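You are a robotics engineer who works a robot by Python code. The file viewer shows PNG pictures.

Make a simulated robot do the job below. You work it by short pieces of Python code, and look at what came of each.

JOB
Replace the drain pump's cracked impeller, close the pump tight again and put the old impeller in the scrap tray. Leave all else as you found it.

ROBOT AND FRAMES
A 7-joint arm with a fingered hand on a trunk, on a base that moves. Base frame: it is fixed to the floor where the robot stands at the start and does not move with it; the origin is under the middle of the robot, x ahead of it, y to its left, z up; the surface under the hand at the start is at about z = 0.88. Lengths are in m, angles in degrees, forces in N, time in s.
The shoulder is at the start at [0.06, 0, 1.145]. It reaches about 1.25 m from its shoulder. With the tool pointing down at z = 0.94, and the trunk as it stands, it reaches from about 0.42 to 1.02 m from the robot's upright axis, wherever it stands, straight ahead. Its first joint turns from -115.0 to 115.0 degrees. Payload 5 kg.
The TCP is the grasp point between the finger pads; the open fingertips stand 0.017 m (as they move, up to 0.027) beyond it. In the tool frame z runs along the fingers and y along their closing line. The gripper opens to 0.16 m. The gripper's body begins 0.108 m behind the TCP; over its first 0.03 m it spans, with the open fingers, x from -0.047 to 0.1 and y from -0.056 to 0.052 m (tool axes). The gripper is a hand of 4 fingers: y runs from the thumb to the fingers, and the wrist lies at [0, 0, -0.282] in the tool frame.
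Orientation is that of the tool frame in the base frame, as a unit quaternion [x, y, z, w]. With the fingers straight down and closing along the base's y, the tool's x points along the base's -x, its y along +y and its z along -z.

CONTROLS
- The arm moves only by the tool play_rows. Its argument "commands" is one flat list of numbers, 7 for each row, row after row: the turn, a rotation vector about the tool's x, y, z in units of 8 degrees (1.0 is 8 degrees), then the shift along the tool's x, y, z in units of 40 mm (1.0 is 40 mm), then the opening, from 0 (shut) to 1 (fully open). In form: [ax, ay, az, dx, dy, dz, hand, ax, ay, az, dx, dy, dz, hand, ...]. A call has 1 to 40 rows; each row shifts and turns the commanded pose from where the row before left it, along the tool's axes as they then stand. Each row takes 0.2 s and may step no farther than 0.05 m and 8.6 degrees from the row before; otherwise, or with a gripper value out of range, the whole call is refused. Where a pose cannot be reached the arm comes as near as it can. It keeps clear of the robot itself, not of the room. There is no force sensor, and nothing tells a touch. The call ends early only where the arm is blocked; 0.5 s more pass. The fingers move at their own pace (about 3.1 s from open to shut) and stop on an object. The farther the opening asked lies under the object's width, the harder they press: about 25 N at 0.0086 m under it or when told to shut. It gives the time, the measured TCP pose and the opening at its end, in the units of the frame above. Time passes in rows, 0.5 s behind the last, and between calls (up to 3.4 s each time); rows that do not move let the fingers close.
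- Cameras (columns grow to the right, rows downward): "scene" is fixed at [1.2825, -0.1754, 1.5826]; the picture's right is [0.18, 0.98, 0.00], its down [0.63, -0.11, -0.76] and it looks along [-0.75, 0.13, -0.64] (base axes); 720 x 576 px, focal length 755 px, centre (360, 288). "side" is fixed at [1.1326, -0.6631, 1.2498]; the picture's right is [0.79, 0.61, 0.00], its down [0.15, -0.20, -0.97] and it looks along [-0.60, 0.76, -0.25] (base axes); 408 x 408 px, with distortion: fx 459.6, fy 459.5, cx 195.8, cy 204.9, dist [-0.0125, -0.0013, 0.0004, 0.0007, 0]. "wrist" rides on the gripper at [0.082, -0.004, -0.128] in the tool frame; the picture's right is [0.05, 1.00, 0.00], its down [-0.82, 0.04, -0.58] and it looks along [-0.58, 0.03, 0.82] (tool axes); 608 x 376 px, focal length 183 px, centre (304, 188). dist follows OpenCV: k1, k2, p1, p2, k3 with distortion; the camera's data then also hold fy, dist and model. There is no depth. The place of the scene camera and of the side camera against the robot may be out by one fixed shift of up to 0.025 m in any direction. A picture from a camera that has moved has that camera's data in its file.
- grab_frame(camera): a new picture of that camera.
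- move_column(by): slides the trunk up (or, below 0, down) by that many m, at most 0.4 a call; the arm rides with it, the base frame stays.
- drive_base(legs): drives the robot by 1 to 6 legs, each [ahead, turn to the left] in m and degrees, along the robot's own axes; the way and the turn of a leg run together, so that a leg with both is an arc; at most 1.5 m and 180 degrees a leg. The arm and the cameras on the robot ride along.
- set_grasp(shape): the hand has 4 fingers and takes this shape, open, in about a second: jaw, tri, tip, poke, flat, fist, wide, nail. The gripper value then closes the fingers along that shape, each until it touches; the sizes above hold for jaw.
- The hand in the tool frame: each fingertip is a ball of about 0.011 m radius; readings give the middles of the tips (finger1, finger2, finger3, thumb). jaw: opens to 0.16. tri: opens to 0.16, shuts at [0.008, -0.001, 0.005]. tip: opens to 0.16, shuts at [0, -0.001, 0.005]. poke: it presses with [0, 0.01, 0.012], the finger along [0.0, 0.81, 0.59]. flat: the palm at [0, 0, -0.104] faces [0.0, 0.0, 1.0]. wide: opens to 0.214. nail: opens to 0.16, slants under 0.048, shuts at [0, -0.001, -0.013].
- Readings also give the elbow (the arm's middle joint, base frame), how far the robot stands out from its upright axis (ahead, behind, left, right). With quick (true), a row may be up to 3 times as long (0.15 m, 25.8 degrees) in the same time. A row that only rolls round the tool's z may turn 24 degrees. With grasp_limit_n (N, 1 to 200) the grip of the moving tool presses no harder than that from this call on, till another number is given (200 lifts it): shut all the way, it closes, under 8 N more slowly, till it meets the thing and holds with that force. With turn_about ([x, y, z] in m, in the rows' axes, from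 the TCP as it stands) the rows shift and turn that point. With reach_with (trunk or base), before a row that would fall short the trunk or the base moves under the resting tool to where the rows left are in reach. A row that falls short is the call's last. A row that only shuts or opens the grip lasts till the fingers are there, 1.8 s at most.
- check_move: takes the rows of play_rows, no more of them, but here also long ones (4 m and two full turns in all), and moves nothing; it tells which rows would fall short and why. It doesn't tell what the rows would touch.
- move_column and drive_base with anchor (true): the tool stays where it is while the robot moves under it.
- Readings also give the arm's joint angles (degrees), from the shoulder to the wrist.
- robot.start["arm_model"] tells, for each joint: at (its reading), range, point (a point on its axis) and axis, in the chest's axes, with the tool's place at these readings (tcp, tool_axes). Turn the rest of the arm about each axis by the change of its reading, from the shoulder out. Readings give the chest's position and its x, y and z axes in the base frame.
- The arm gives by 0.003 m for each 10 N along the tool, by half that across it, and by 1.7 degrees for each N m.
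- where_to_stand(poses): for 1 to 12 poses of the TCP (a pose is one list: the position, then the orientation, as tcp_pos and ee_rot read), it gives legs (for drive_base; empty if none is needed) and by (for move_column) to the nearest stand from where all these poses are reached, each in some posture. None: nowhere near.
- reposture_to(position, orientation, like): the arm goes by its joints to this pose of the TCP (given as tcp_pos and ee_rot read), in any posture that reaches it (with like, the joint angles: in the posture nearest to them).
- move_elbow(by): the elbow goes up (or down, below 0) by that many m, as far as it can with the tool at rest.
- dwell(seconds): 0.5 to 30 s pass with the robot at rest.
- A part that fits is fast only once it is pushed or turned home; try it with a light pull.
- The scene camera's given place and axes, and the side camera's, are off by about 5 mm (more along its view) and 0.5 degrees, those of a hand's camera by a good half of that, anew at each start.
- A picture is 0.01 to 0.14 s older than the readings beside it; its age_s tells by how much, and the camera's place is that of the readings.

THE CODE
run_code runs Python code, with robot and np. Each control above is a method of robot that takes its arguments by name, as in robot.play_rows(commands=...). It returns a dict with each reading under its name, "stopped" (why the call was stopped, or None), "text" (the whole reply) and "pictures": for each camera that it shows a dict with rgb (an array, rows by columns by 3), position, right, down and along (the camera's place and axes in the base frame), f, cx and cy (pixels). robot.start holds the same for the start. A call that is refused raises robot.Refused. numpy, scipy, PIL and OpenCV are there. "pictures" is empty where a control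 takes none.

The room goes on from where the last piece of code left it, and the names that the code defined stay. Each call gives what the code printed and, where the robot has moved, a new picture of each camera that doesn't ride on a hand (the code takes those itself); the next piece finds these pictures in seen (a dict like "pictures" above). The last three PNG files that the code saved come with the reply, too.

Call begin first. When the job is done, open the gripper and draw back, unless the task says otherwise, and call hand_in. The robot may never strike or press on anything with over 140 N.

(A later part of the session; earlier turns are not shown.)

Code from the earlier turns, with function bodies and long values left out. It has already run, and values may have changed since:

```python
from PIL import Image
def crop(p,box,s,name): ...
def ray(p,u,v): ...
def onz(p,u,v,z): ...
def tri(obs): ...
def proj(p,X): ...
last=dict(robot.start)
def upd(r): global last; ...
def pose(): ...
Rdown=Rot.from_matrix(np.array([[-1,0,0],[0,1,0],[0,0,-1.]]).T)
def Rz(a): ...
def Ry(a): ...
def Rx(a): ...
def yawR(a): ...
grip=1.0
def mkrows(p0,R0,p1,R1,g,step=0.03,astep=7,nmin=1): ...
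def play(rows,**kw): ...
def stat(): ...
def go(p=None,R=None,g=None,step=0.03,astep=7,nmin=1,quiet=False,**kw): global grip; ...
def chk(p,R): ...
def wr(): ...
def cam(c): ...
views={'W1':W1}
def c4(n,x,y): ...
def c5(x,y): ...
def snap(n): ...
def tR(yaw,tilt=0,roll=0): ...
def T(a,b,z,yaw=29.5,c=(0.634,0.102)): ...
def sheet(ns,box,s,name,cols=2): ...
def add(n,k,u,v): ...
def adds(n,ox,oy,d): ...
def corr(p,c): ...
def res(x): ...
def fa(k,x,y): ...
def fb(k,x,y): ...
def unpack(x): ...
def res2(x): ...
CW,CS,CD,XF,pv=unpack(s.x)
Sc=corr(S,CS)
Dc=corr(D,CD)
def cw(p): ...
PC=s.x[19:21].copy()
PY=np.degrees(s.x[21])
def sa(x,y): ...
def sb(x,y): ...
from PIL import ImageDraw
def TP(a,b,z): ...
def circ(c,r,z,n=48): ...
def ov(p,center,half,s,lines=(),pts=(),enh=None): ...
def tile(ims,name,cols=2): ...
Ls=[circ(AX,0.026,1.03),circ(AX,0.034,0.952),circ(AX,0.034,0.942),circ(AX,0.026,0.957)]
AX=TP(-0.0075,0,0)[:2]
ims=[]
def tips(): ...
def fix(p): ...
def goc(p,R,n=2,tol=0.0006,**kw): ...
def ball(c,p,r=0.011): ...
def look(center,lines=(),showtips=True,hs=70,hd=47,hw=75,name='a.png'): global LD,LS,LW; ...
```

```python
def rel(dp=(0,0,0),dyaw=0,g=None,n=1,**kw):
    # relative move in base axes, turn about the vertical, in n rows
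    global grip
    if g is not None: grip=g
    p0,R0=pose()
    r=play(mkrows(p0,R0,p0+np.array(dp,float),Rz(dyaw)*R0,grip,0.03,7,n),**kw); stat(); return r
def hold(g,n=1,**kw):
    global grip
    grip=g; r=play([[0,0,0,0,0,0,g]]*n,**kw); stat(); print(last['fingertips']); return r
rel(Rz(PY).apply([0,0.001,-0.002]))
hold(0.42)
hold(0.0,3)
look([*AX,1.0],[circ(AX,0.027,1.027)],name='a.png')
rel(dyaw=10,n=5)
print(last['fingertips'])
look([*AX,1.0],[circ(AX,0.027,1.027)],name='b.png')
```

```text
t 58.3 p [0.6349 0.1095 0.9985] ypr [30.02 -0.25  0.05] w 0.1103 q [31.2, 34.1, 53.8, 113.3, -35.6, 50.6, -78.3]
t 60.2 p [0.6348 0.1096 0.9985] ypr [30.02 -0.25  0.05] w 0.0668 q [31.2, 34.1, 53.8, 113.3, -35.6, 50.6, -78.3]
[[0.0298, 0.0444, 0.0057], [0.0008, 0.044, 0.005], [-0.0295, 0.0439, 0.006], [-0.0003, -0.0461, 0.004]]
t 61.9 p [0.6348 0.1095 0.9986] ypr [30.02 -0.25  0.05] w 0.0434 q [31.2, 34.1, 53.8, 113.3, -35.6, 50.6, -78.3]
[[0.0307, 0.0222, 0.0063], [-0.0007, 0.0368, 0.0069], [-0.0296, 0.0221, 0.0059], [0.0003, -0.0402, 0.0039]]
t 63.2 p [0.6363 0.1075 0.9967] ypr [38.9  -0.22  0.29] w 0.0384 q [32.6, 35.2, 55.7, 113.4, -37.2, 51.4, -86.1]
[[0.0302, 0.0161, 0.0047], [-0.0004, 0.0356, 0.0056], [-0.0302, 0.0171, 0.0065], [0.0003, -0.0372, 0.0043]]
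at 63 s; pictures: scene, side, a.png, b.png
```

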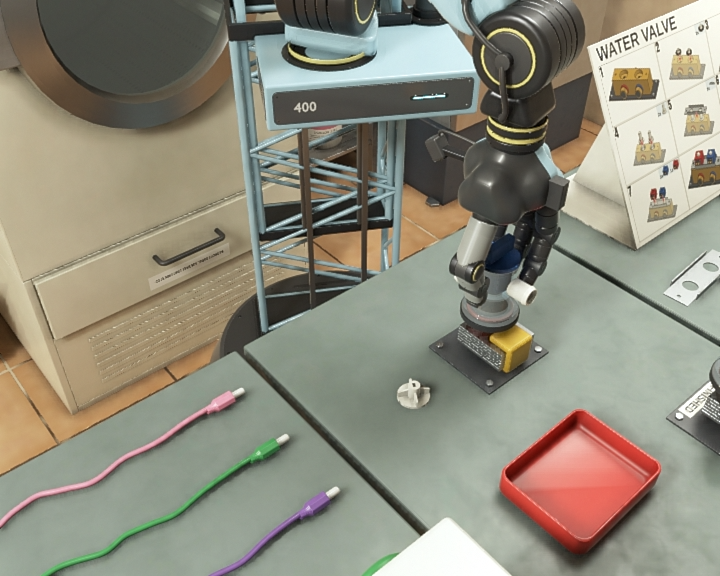

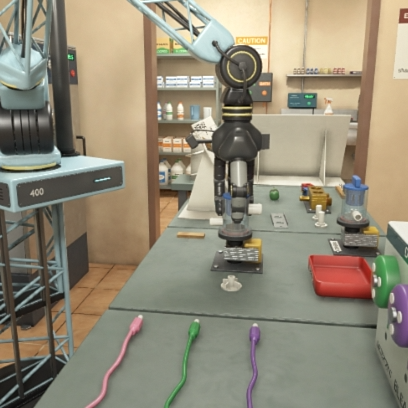

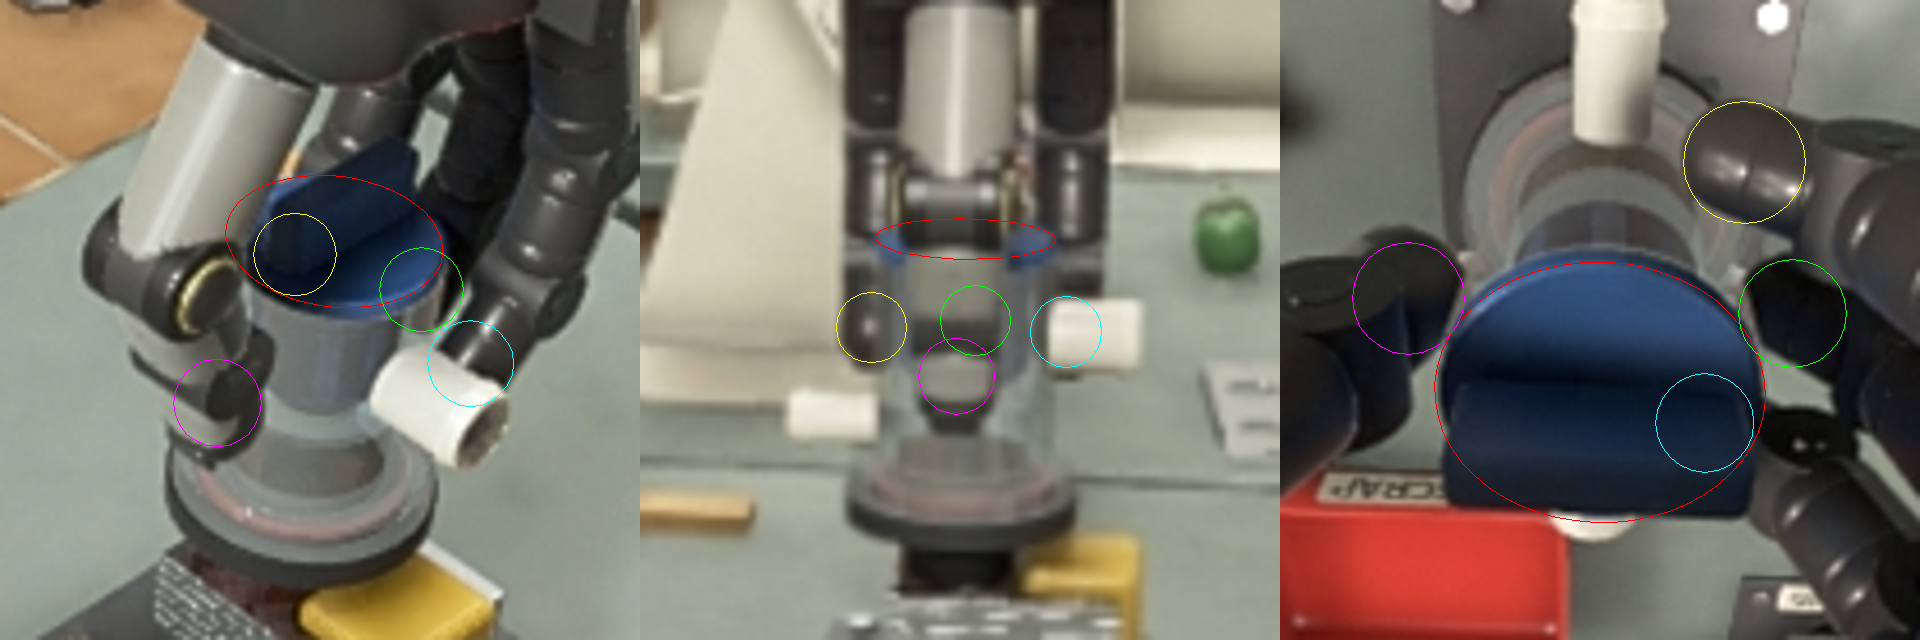

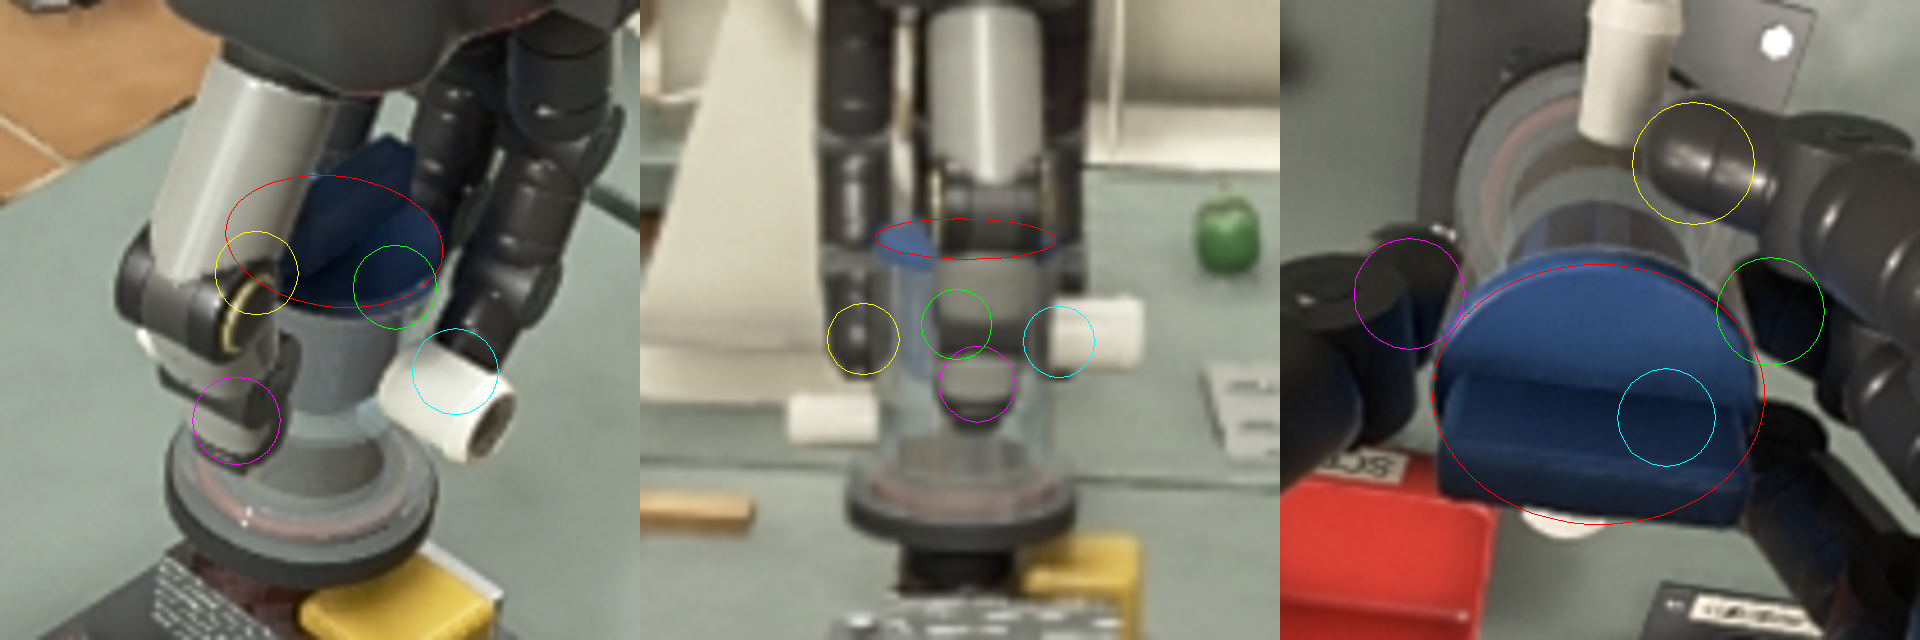

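```python
def portring(ang,rad,r,z,c=None):
    c=AX if c is None else c
    u=Rz(ang).apply([1,0,0]);v=Rz(ang).apply([0,1,0]);t=np.linspace(0,2*np.pi,25)
    return np.array([c[0],c[1],z])+rad*u+r*(np.outer(np.cos(t),v)+np.outer(np.sin(t),[0,0,1]))
def hmodel(ang,dz=0,c=None):
    c=AX if c is None else c
    return [circ(c,0.027,1.027+dz),portring(ang,0.0535,0.0105,0.9995+dz,c),portring(ang+180,0.0535,0.0075,0.9705+dz,c),circ(c,0.034,0.95+dz)]
rel(dyaw=15,n=6)
print(last['fingertips'])
look([*AX,0.99],hmodel(PY+19),showtips=False,name='b.png')
tile([ov(p,[*AX,0.99],h,320/h,hmodel(PY)) for p,h in ((Sc,70),(Dc,47),(cw(views['W3']),75))],'a.png',3)
```

```text
t 64.6 p [0.6363 0.1075 0.997 ] ypr [54.41 -0.36  0.2 ] w 0.0384 q [34.6, 37.0, 59.1, 113.4, -40.0, 52.8, -99.1]
[[0.0302, 0.0161, 0.0047], [-0.0004, 0.0356, 0.0056], [-0.0302, 0.0171, 0.0065], [0.0003, -0.0372, 0.0043]]
at 65 s; pictures: scene, side, b.png, a.png
```

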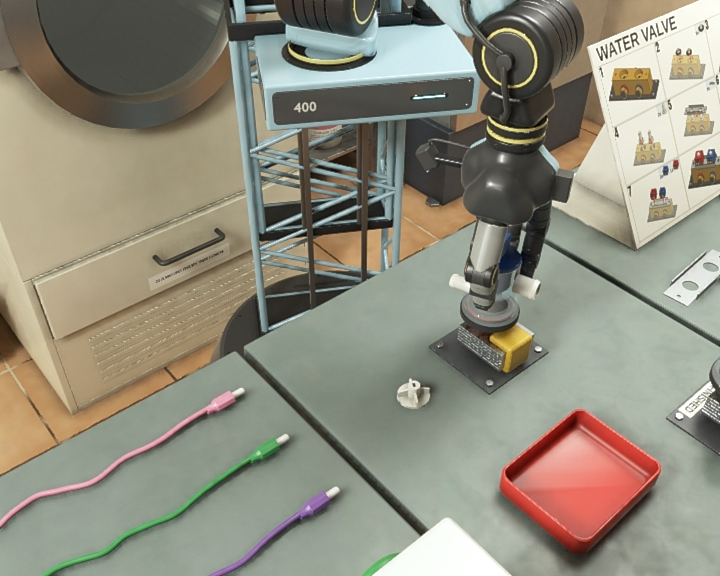

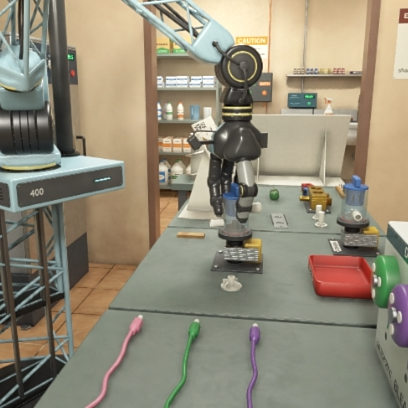

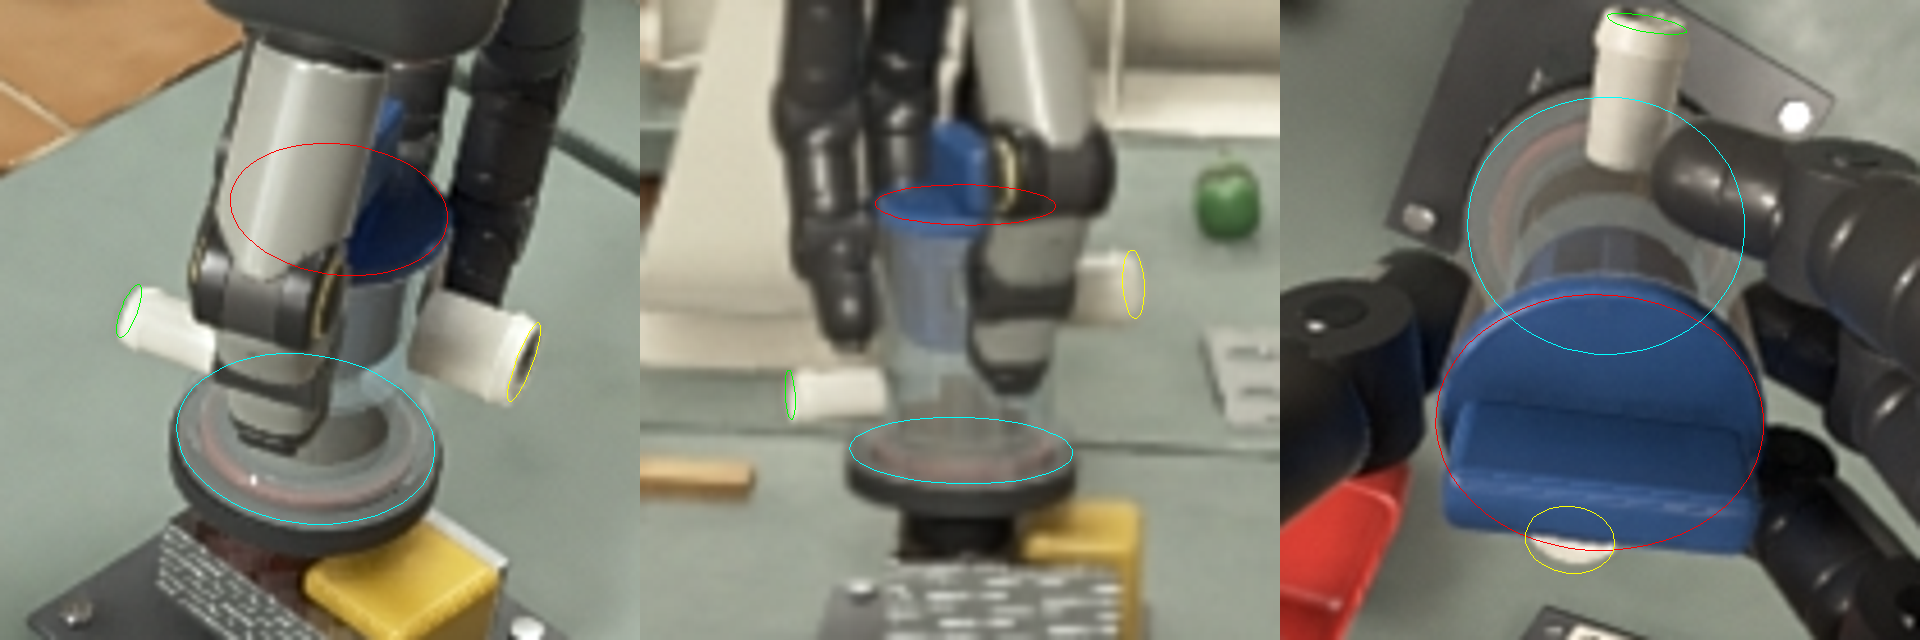

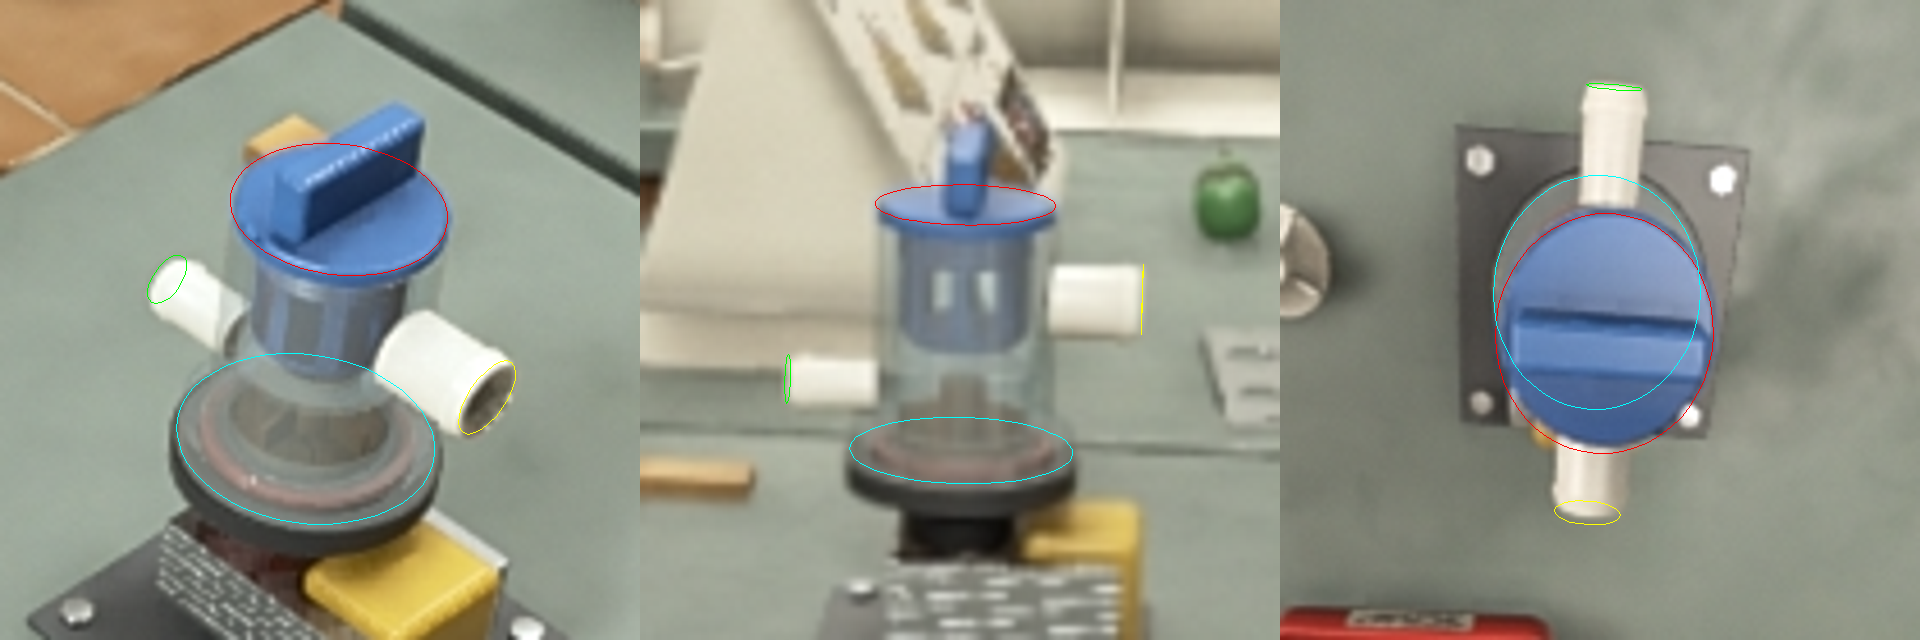

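```python
ims=[]
rel([0,0,0.002])
for i in range(3):
    rel(dyaw=8,n=4); print(last['fingertips'])
    w=wr(); ims.append(ov(w,(304,130),(75,90),3))
yaw=(pose()[1]*Rdown.inv()).as_euler('ZYX',degrees=True)[0]
tile(ims,'a.png',3)
look([*AX,0.99],hmodel(yaw-5.5),showtips=False,name='b.png')
```

```text
t 65.1 p [0.6362 0.1074 0.9972] ypr [54.67 -0.31  0.35] w 0.0379 q [34.8, 37.0, 59.2, 113.5, -39.9, 52.8, -99.4]
t 66.2 p [0.6364 0.1077 0.9976] ypr [62.93 -0.18  0.29] w 0.0382 q [35.7, 38.1, 60.8, 113.3, -41.3, 54.0, -106.4]
[[0.0302, 0.0161, 0.0047], [-0.0004, 0.0356, 0.0056], [-0.0302, 0.0171, 0.0065], [0.0003, -0.0372, 0.0043]]
t 67.2 p [0.6364 0.1076 0.9978] ypr [70.78 -0.08  0.51] w 0.038 q [36.5, 39.3, 62.4, 113.1, -42.7, 55.1, -113.1]
[[0.0296, 0.0169, 0.0059], [-0.0004, 0.0356, 0.0056], [-0.0302, 0.0171, 0.0065], [0.0003, -0.0372, 0.0043]]
t 68.2 p [0.6365 0.1076 0.998 ] ypr [78.72 -0.11  0.5 ] w 0.038 q [37.5, 40.7, 64.4, 113.0, -44.6, 56.5, -119.6]
[[0.0296, 0.0169, 0.0059], [-0.0004, 0.0356, 0.0056], [-0.0302, 0.0171, 0.0065], [0.0003, -0.0372, 0.0043]]
at 68 s; pictures: scene, side, a.png, b.png
```

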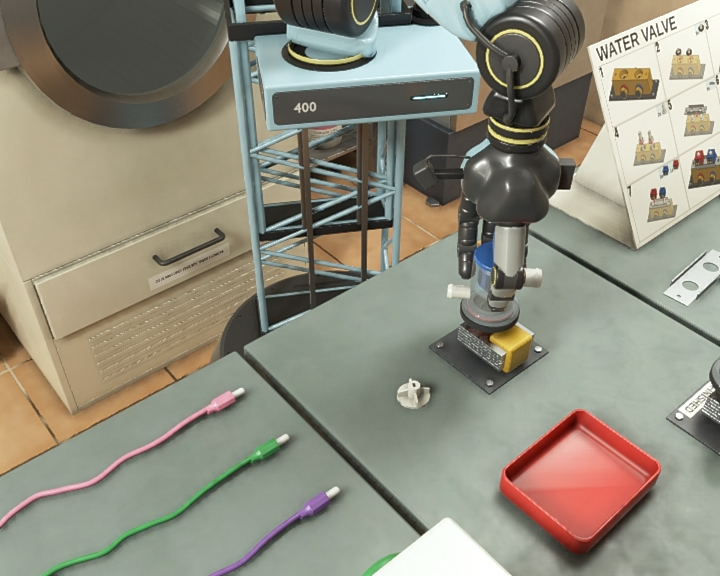

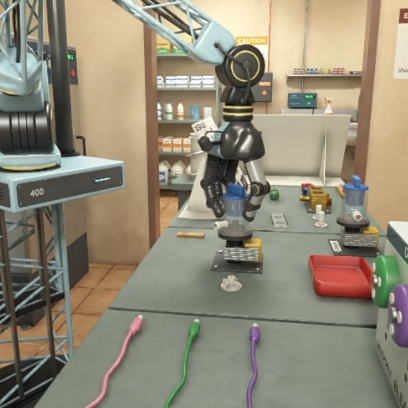

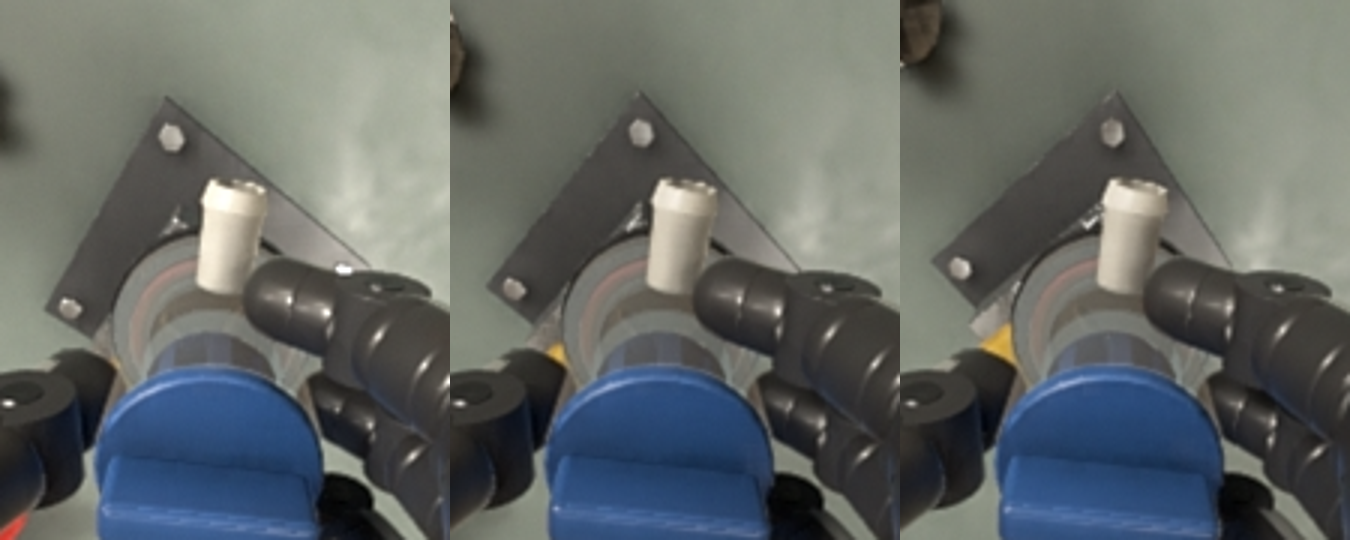

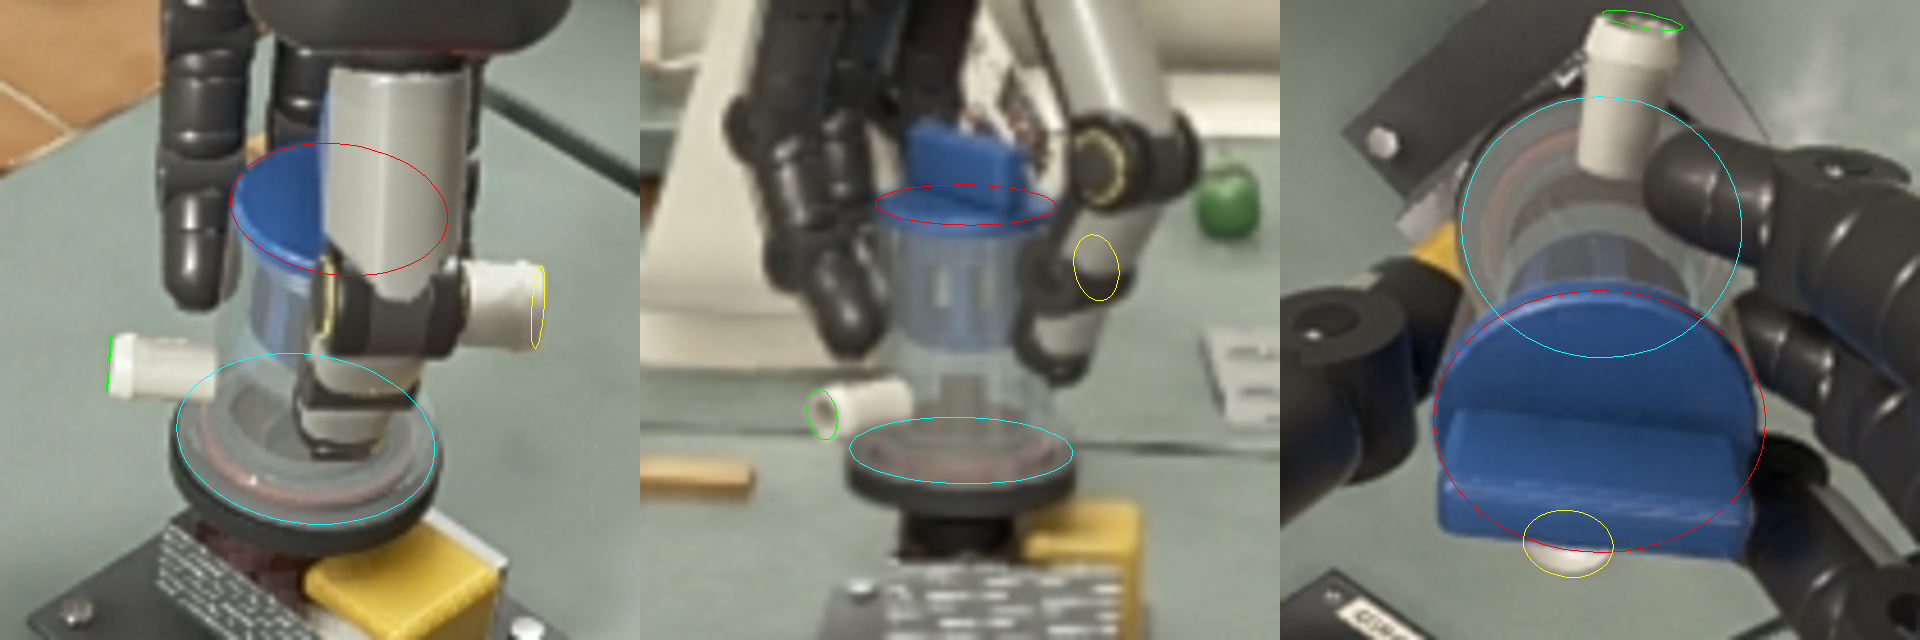

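```python
def yawnow(): return (pose()[1]*Rdown.inv()).as_euler('ZYX',degrees=True)[0]
rel([0,0,0.003],n=2)
rel()
look([*AX,0.99],hmodel(yawnow()-5.5),showtips=False,name='b.png')
```

```text
t 68.7 p [0.6348 0.1082 0.9983] ypr [78.8  -0.11  0.5 ] w 0.038 q [37.6, 40.7, 64.5, 113.0, -44.6, 56.6, -119.7]
t 69.0 p [0.6348 0.1082 0.9983] ypr [78.8  -0.11  0.5 ] w 0.0377 q [37.5, 40.7, 64.5, 113.0, -44.6, 56.6, -119.7]
at 69 s; pictures: scene, side, b.png
```

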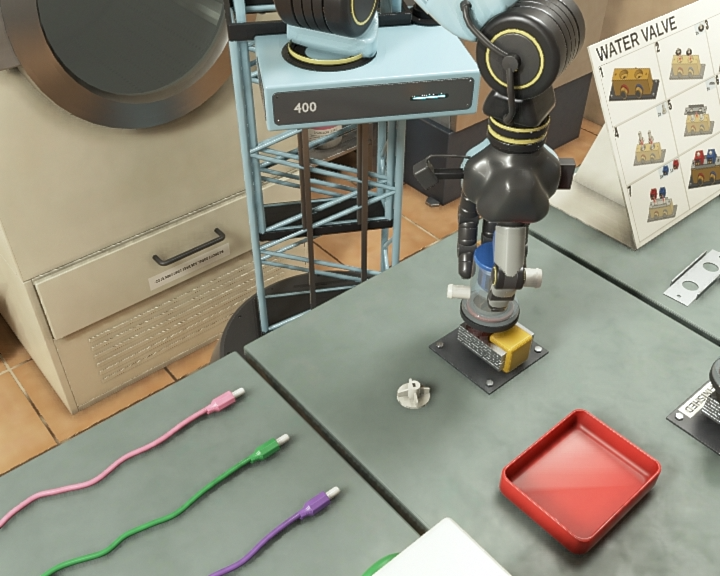

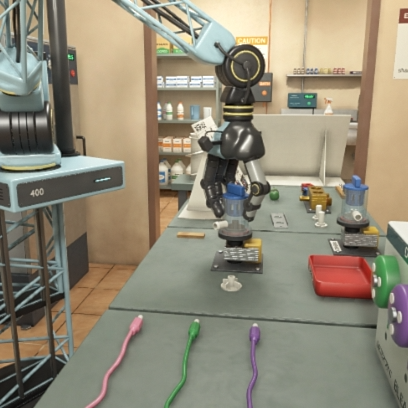

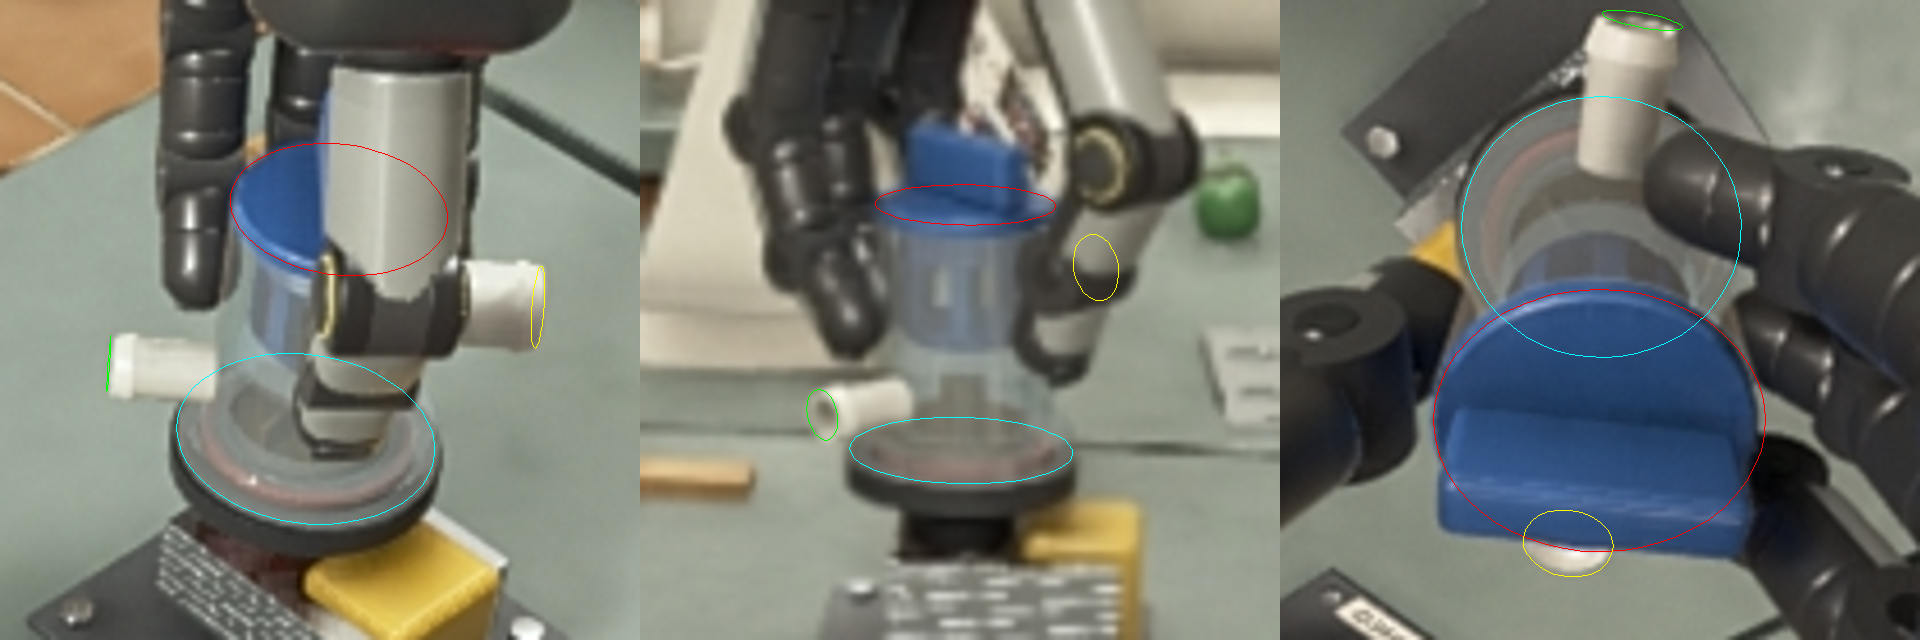

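```python
rel([0,0,-0.002])
ims=[]
for i in range(3):
    rel(dyaw=7,n=4); print(last['fingertips'])
    w=wr(); ims.append(ov(w,(304,130),(75,90),3))
    if pose()[0][2]>1.0: break
tile(ims,'a.png',3)
look([*AX,0.99],hmodel(yawnow()-5.5),showtips=False,name='b.png')
```

```text
t 69.5 p [0.6348 0.1082 0.9982] ypr [78.8  -0.11  0.5 ] w 0.0376 q [37.5, 40.7, 64.5, 113.0, -44.6, 56.5, -119.7]
t 70.7 p [0.6348 0.1082 0.9984] ypr [85.87  0.1   0.56] w 0.0372 q [38.1, 41.7, 65.8, 112.9, -45.8, 57.6, -125.8]
[[0.0305, 0.0163, 0.0058], [-0.0004, 0.0356, 0.0056], [-0.0302, 0.0171, 0.0065], [0.0003, -0.0372, 0.0043]]
t 71.7 p [0.6348 0.1082 0.9984] ypr [92.68  0.31  0.66] w 0.0372 q [38.5, 42.7, 66.9, 112.8, -47.0, 58.6, -131.5]
[[0.0305, 0.0163, 0.0058], [-0.0004, 0.0356, 0.0056], [-0.0302, 0.0171, 0.0065], [0.0003, -0.0372, 0.0043]]
t 72.7 p [0.6349 0.1082 0.9986] ypr [99.66  0.28  0.51] w 0.0372 q [39.2, 43.6, 68.2, 113.0, -48.4, 59.3, -137.5]
[[0.0305, 0.0163, 0.0058], [-0.0004, 0.0356, 0.0056], [-0.0302, 0.0171, 0.0065], [0.0003, -0.0372, 0.0043]]
at 73 s; pictures: scene, side, a.png, b.png
```

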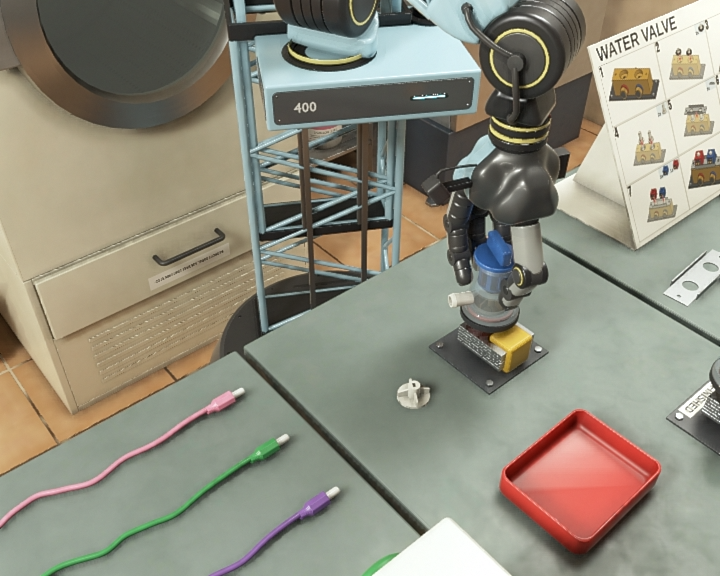

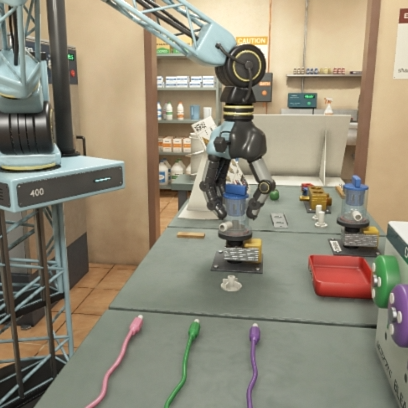

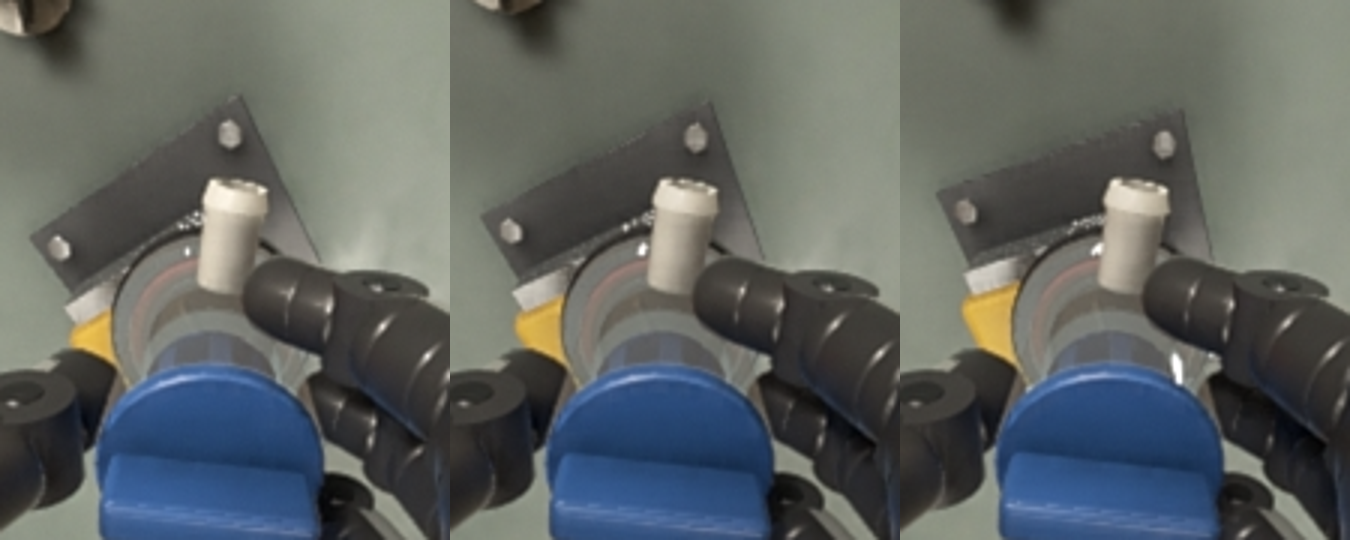

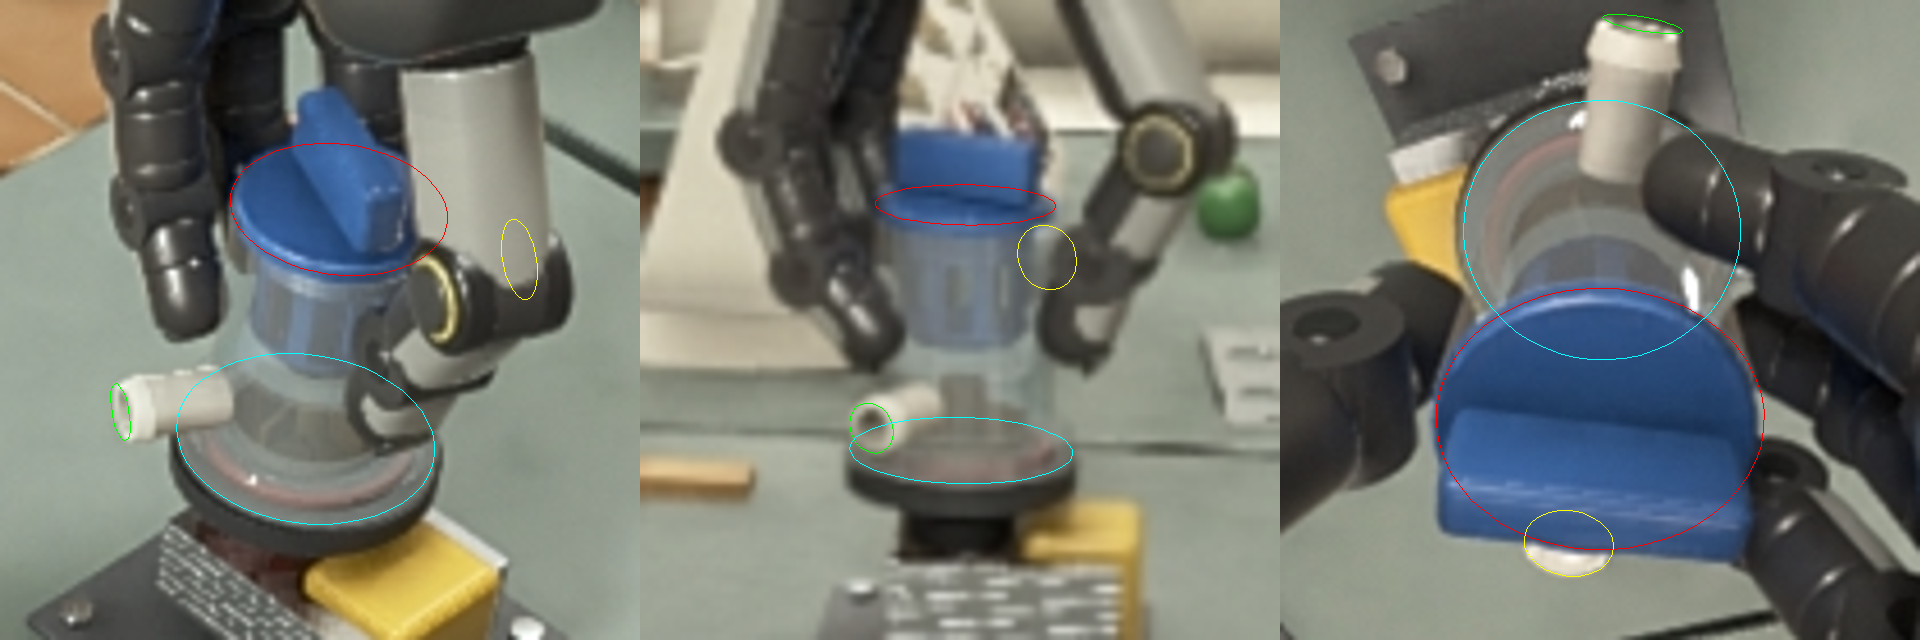

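```python
ims=[]
for i in range(4):
    rel(dyaw=6.3,n=4); print(last['fingertips'])
    w=wr(); ims.append(ov(w,(304,130),(75,90),3))
    if pose()[0][2]>1.0005: break
tile(ims,'a.png',4)
look([*AX,0.99],hmodel(yawnow()-5.5),showtips=False,name='b.png')
```

```text
t 73.7 p [0.6349 0.1081 0.9987] ypr [105.94   0.32   0.62] w 0.0372 q [39.6, 44.5, 69.3, 112.9, -49.4, 60.3, -143.1]
[[0.0305, 0.0163, 0.0058], [-0.0004, 0.0356, 0.0056], [-0.0302, 0.0171, 0.0065], [0.0003, -0.0372, 0.0043]]
t 74.7 p [0.635  0.1082 0.9988] ypr [112.34   0.45   0.67] w 0.0374 q [40.3, 45.9, 70.8, 112.9, -51.0, 61.5, -148.1]
[[0.0305, 0.0163, 0.0058], [-0.0004, 0.0356, 0.0056], [-0.0302, 0.0171, 0.0065], [0.0003, -0.0372, 0.0043]]
t 75.8 p [0.6361 0.107  0.9996] ypr [118.82   0.23   0.39] w 0.0374 q [40.9, 46.8, 72.0, 113.1, -52.1, 62.1, -153.6]
[[0.0305, 0.0163, 0.0058], [-0.0004, 0.0356, 0.0056], [-0.0302, 0.0171, 0.0065], [0.0003, -0.0372, 0.0043]]
t 76.9 p [0.6363 0.1071 0.9997] ypr [124.87   0.32   0.61] w 0.0371 q [41.1, 47.7, 72.8, 113.0, -53.0, 63.1, -159.1]
[[0.0305, 0.0163, 0.0058], [-0.0004, 0.0356, 0.0056], [-0.0302, 0.0171, 0.0065], [0.0003, -0.0372, 0.0043]]
at 77 s; pictures: scene, side, a.png, b.png
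```

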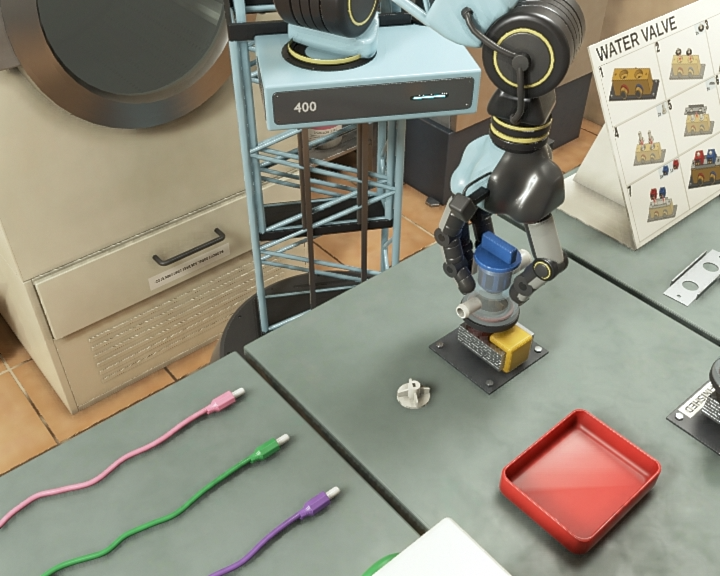

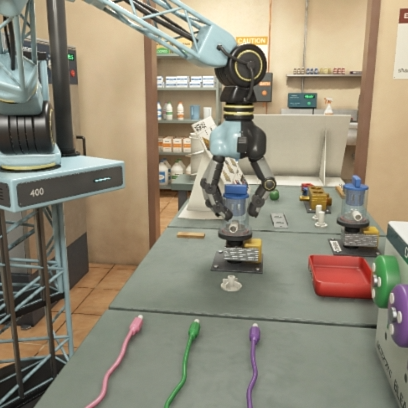

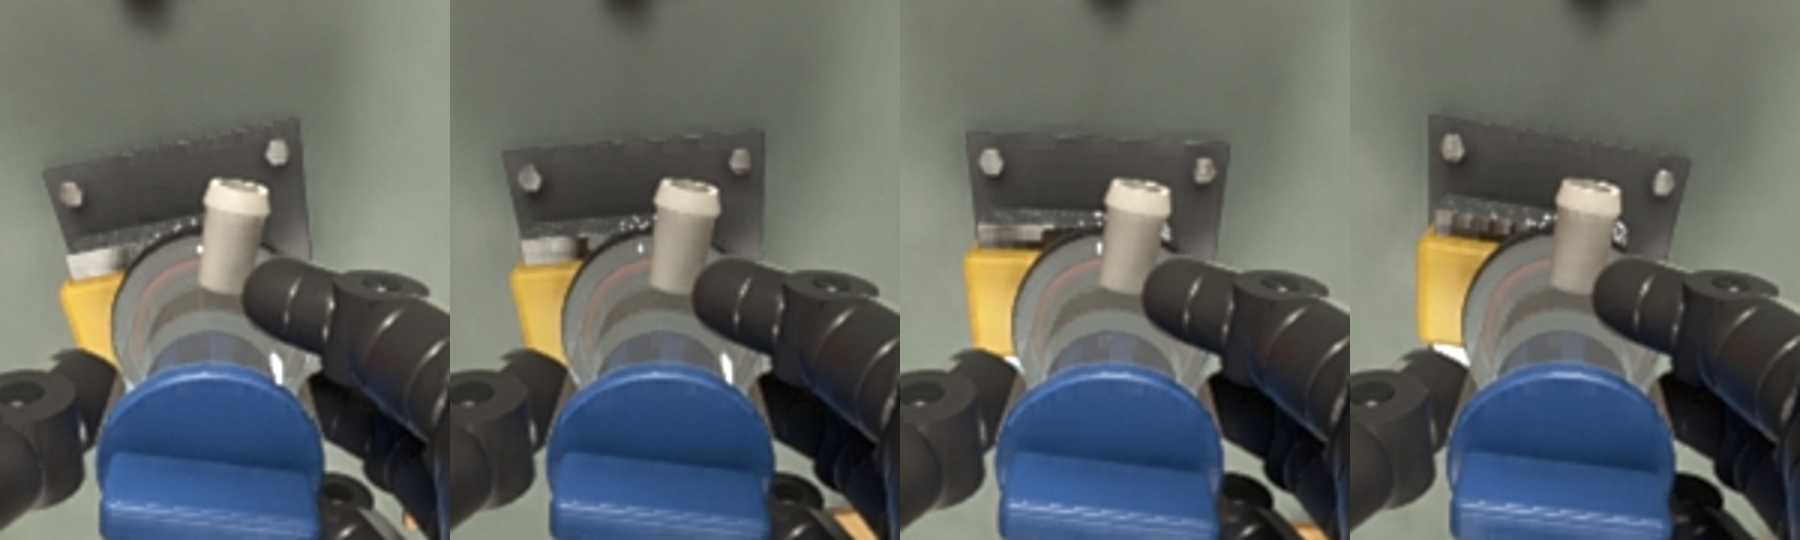

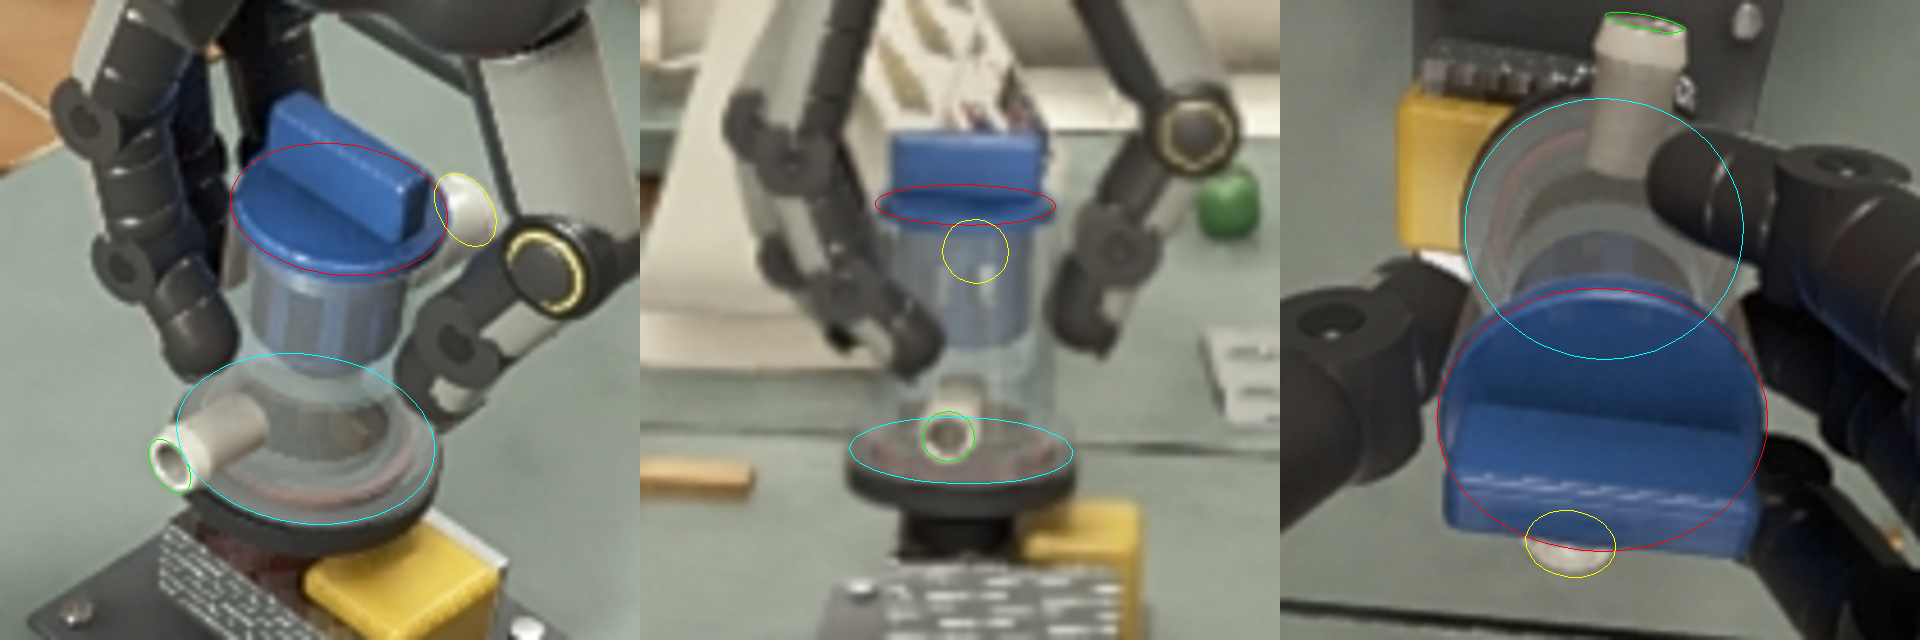

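```python
rel([0,0,0.004],n=3)
look([*AX,0.99],hmodel(yawnow()-5.5),showtips=False,name='b.png')
```

```text
t 77.7 p [0.6363 0.1071 1.0001] ypr [124.98   0.32   0.61] w 0.0368 q [41.2, 47.6, 72.9, 113.0, -52.9, 63.1, -159.2]
at 78 s; pictures: scene, side, b.png
```

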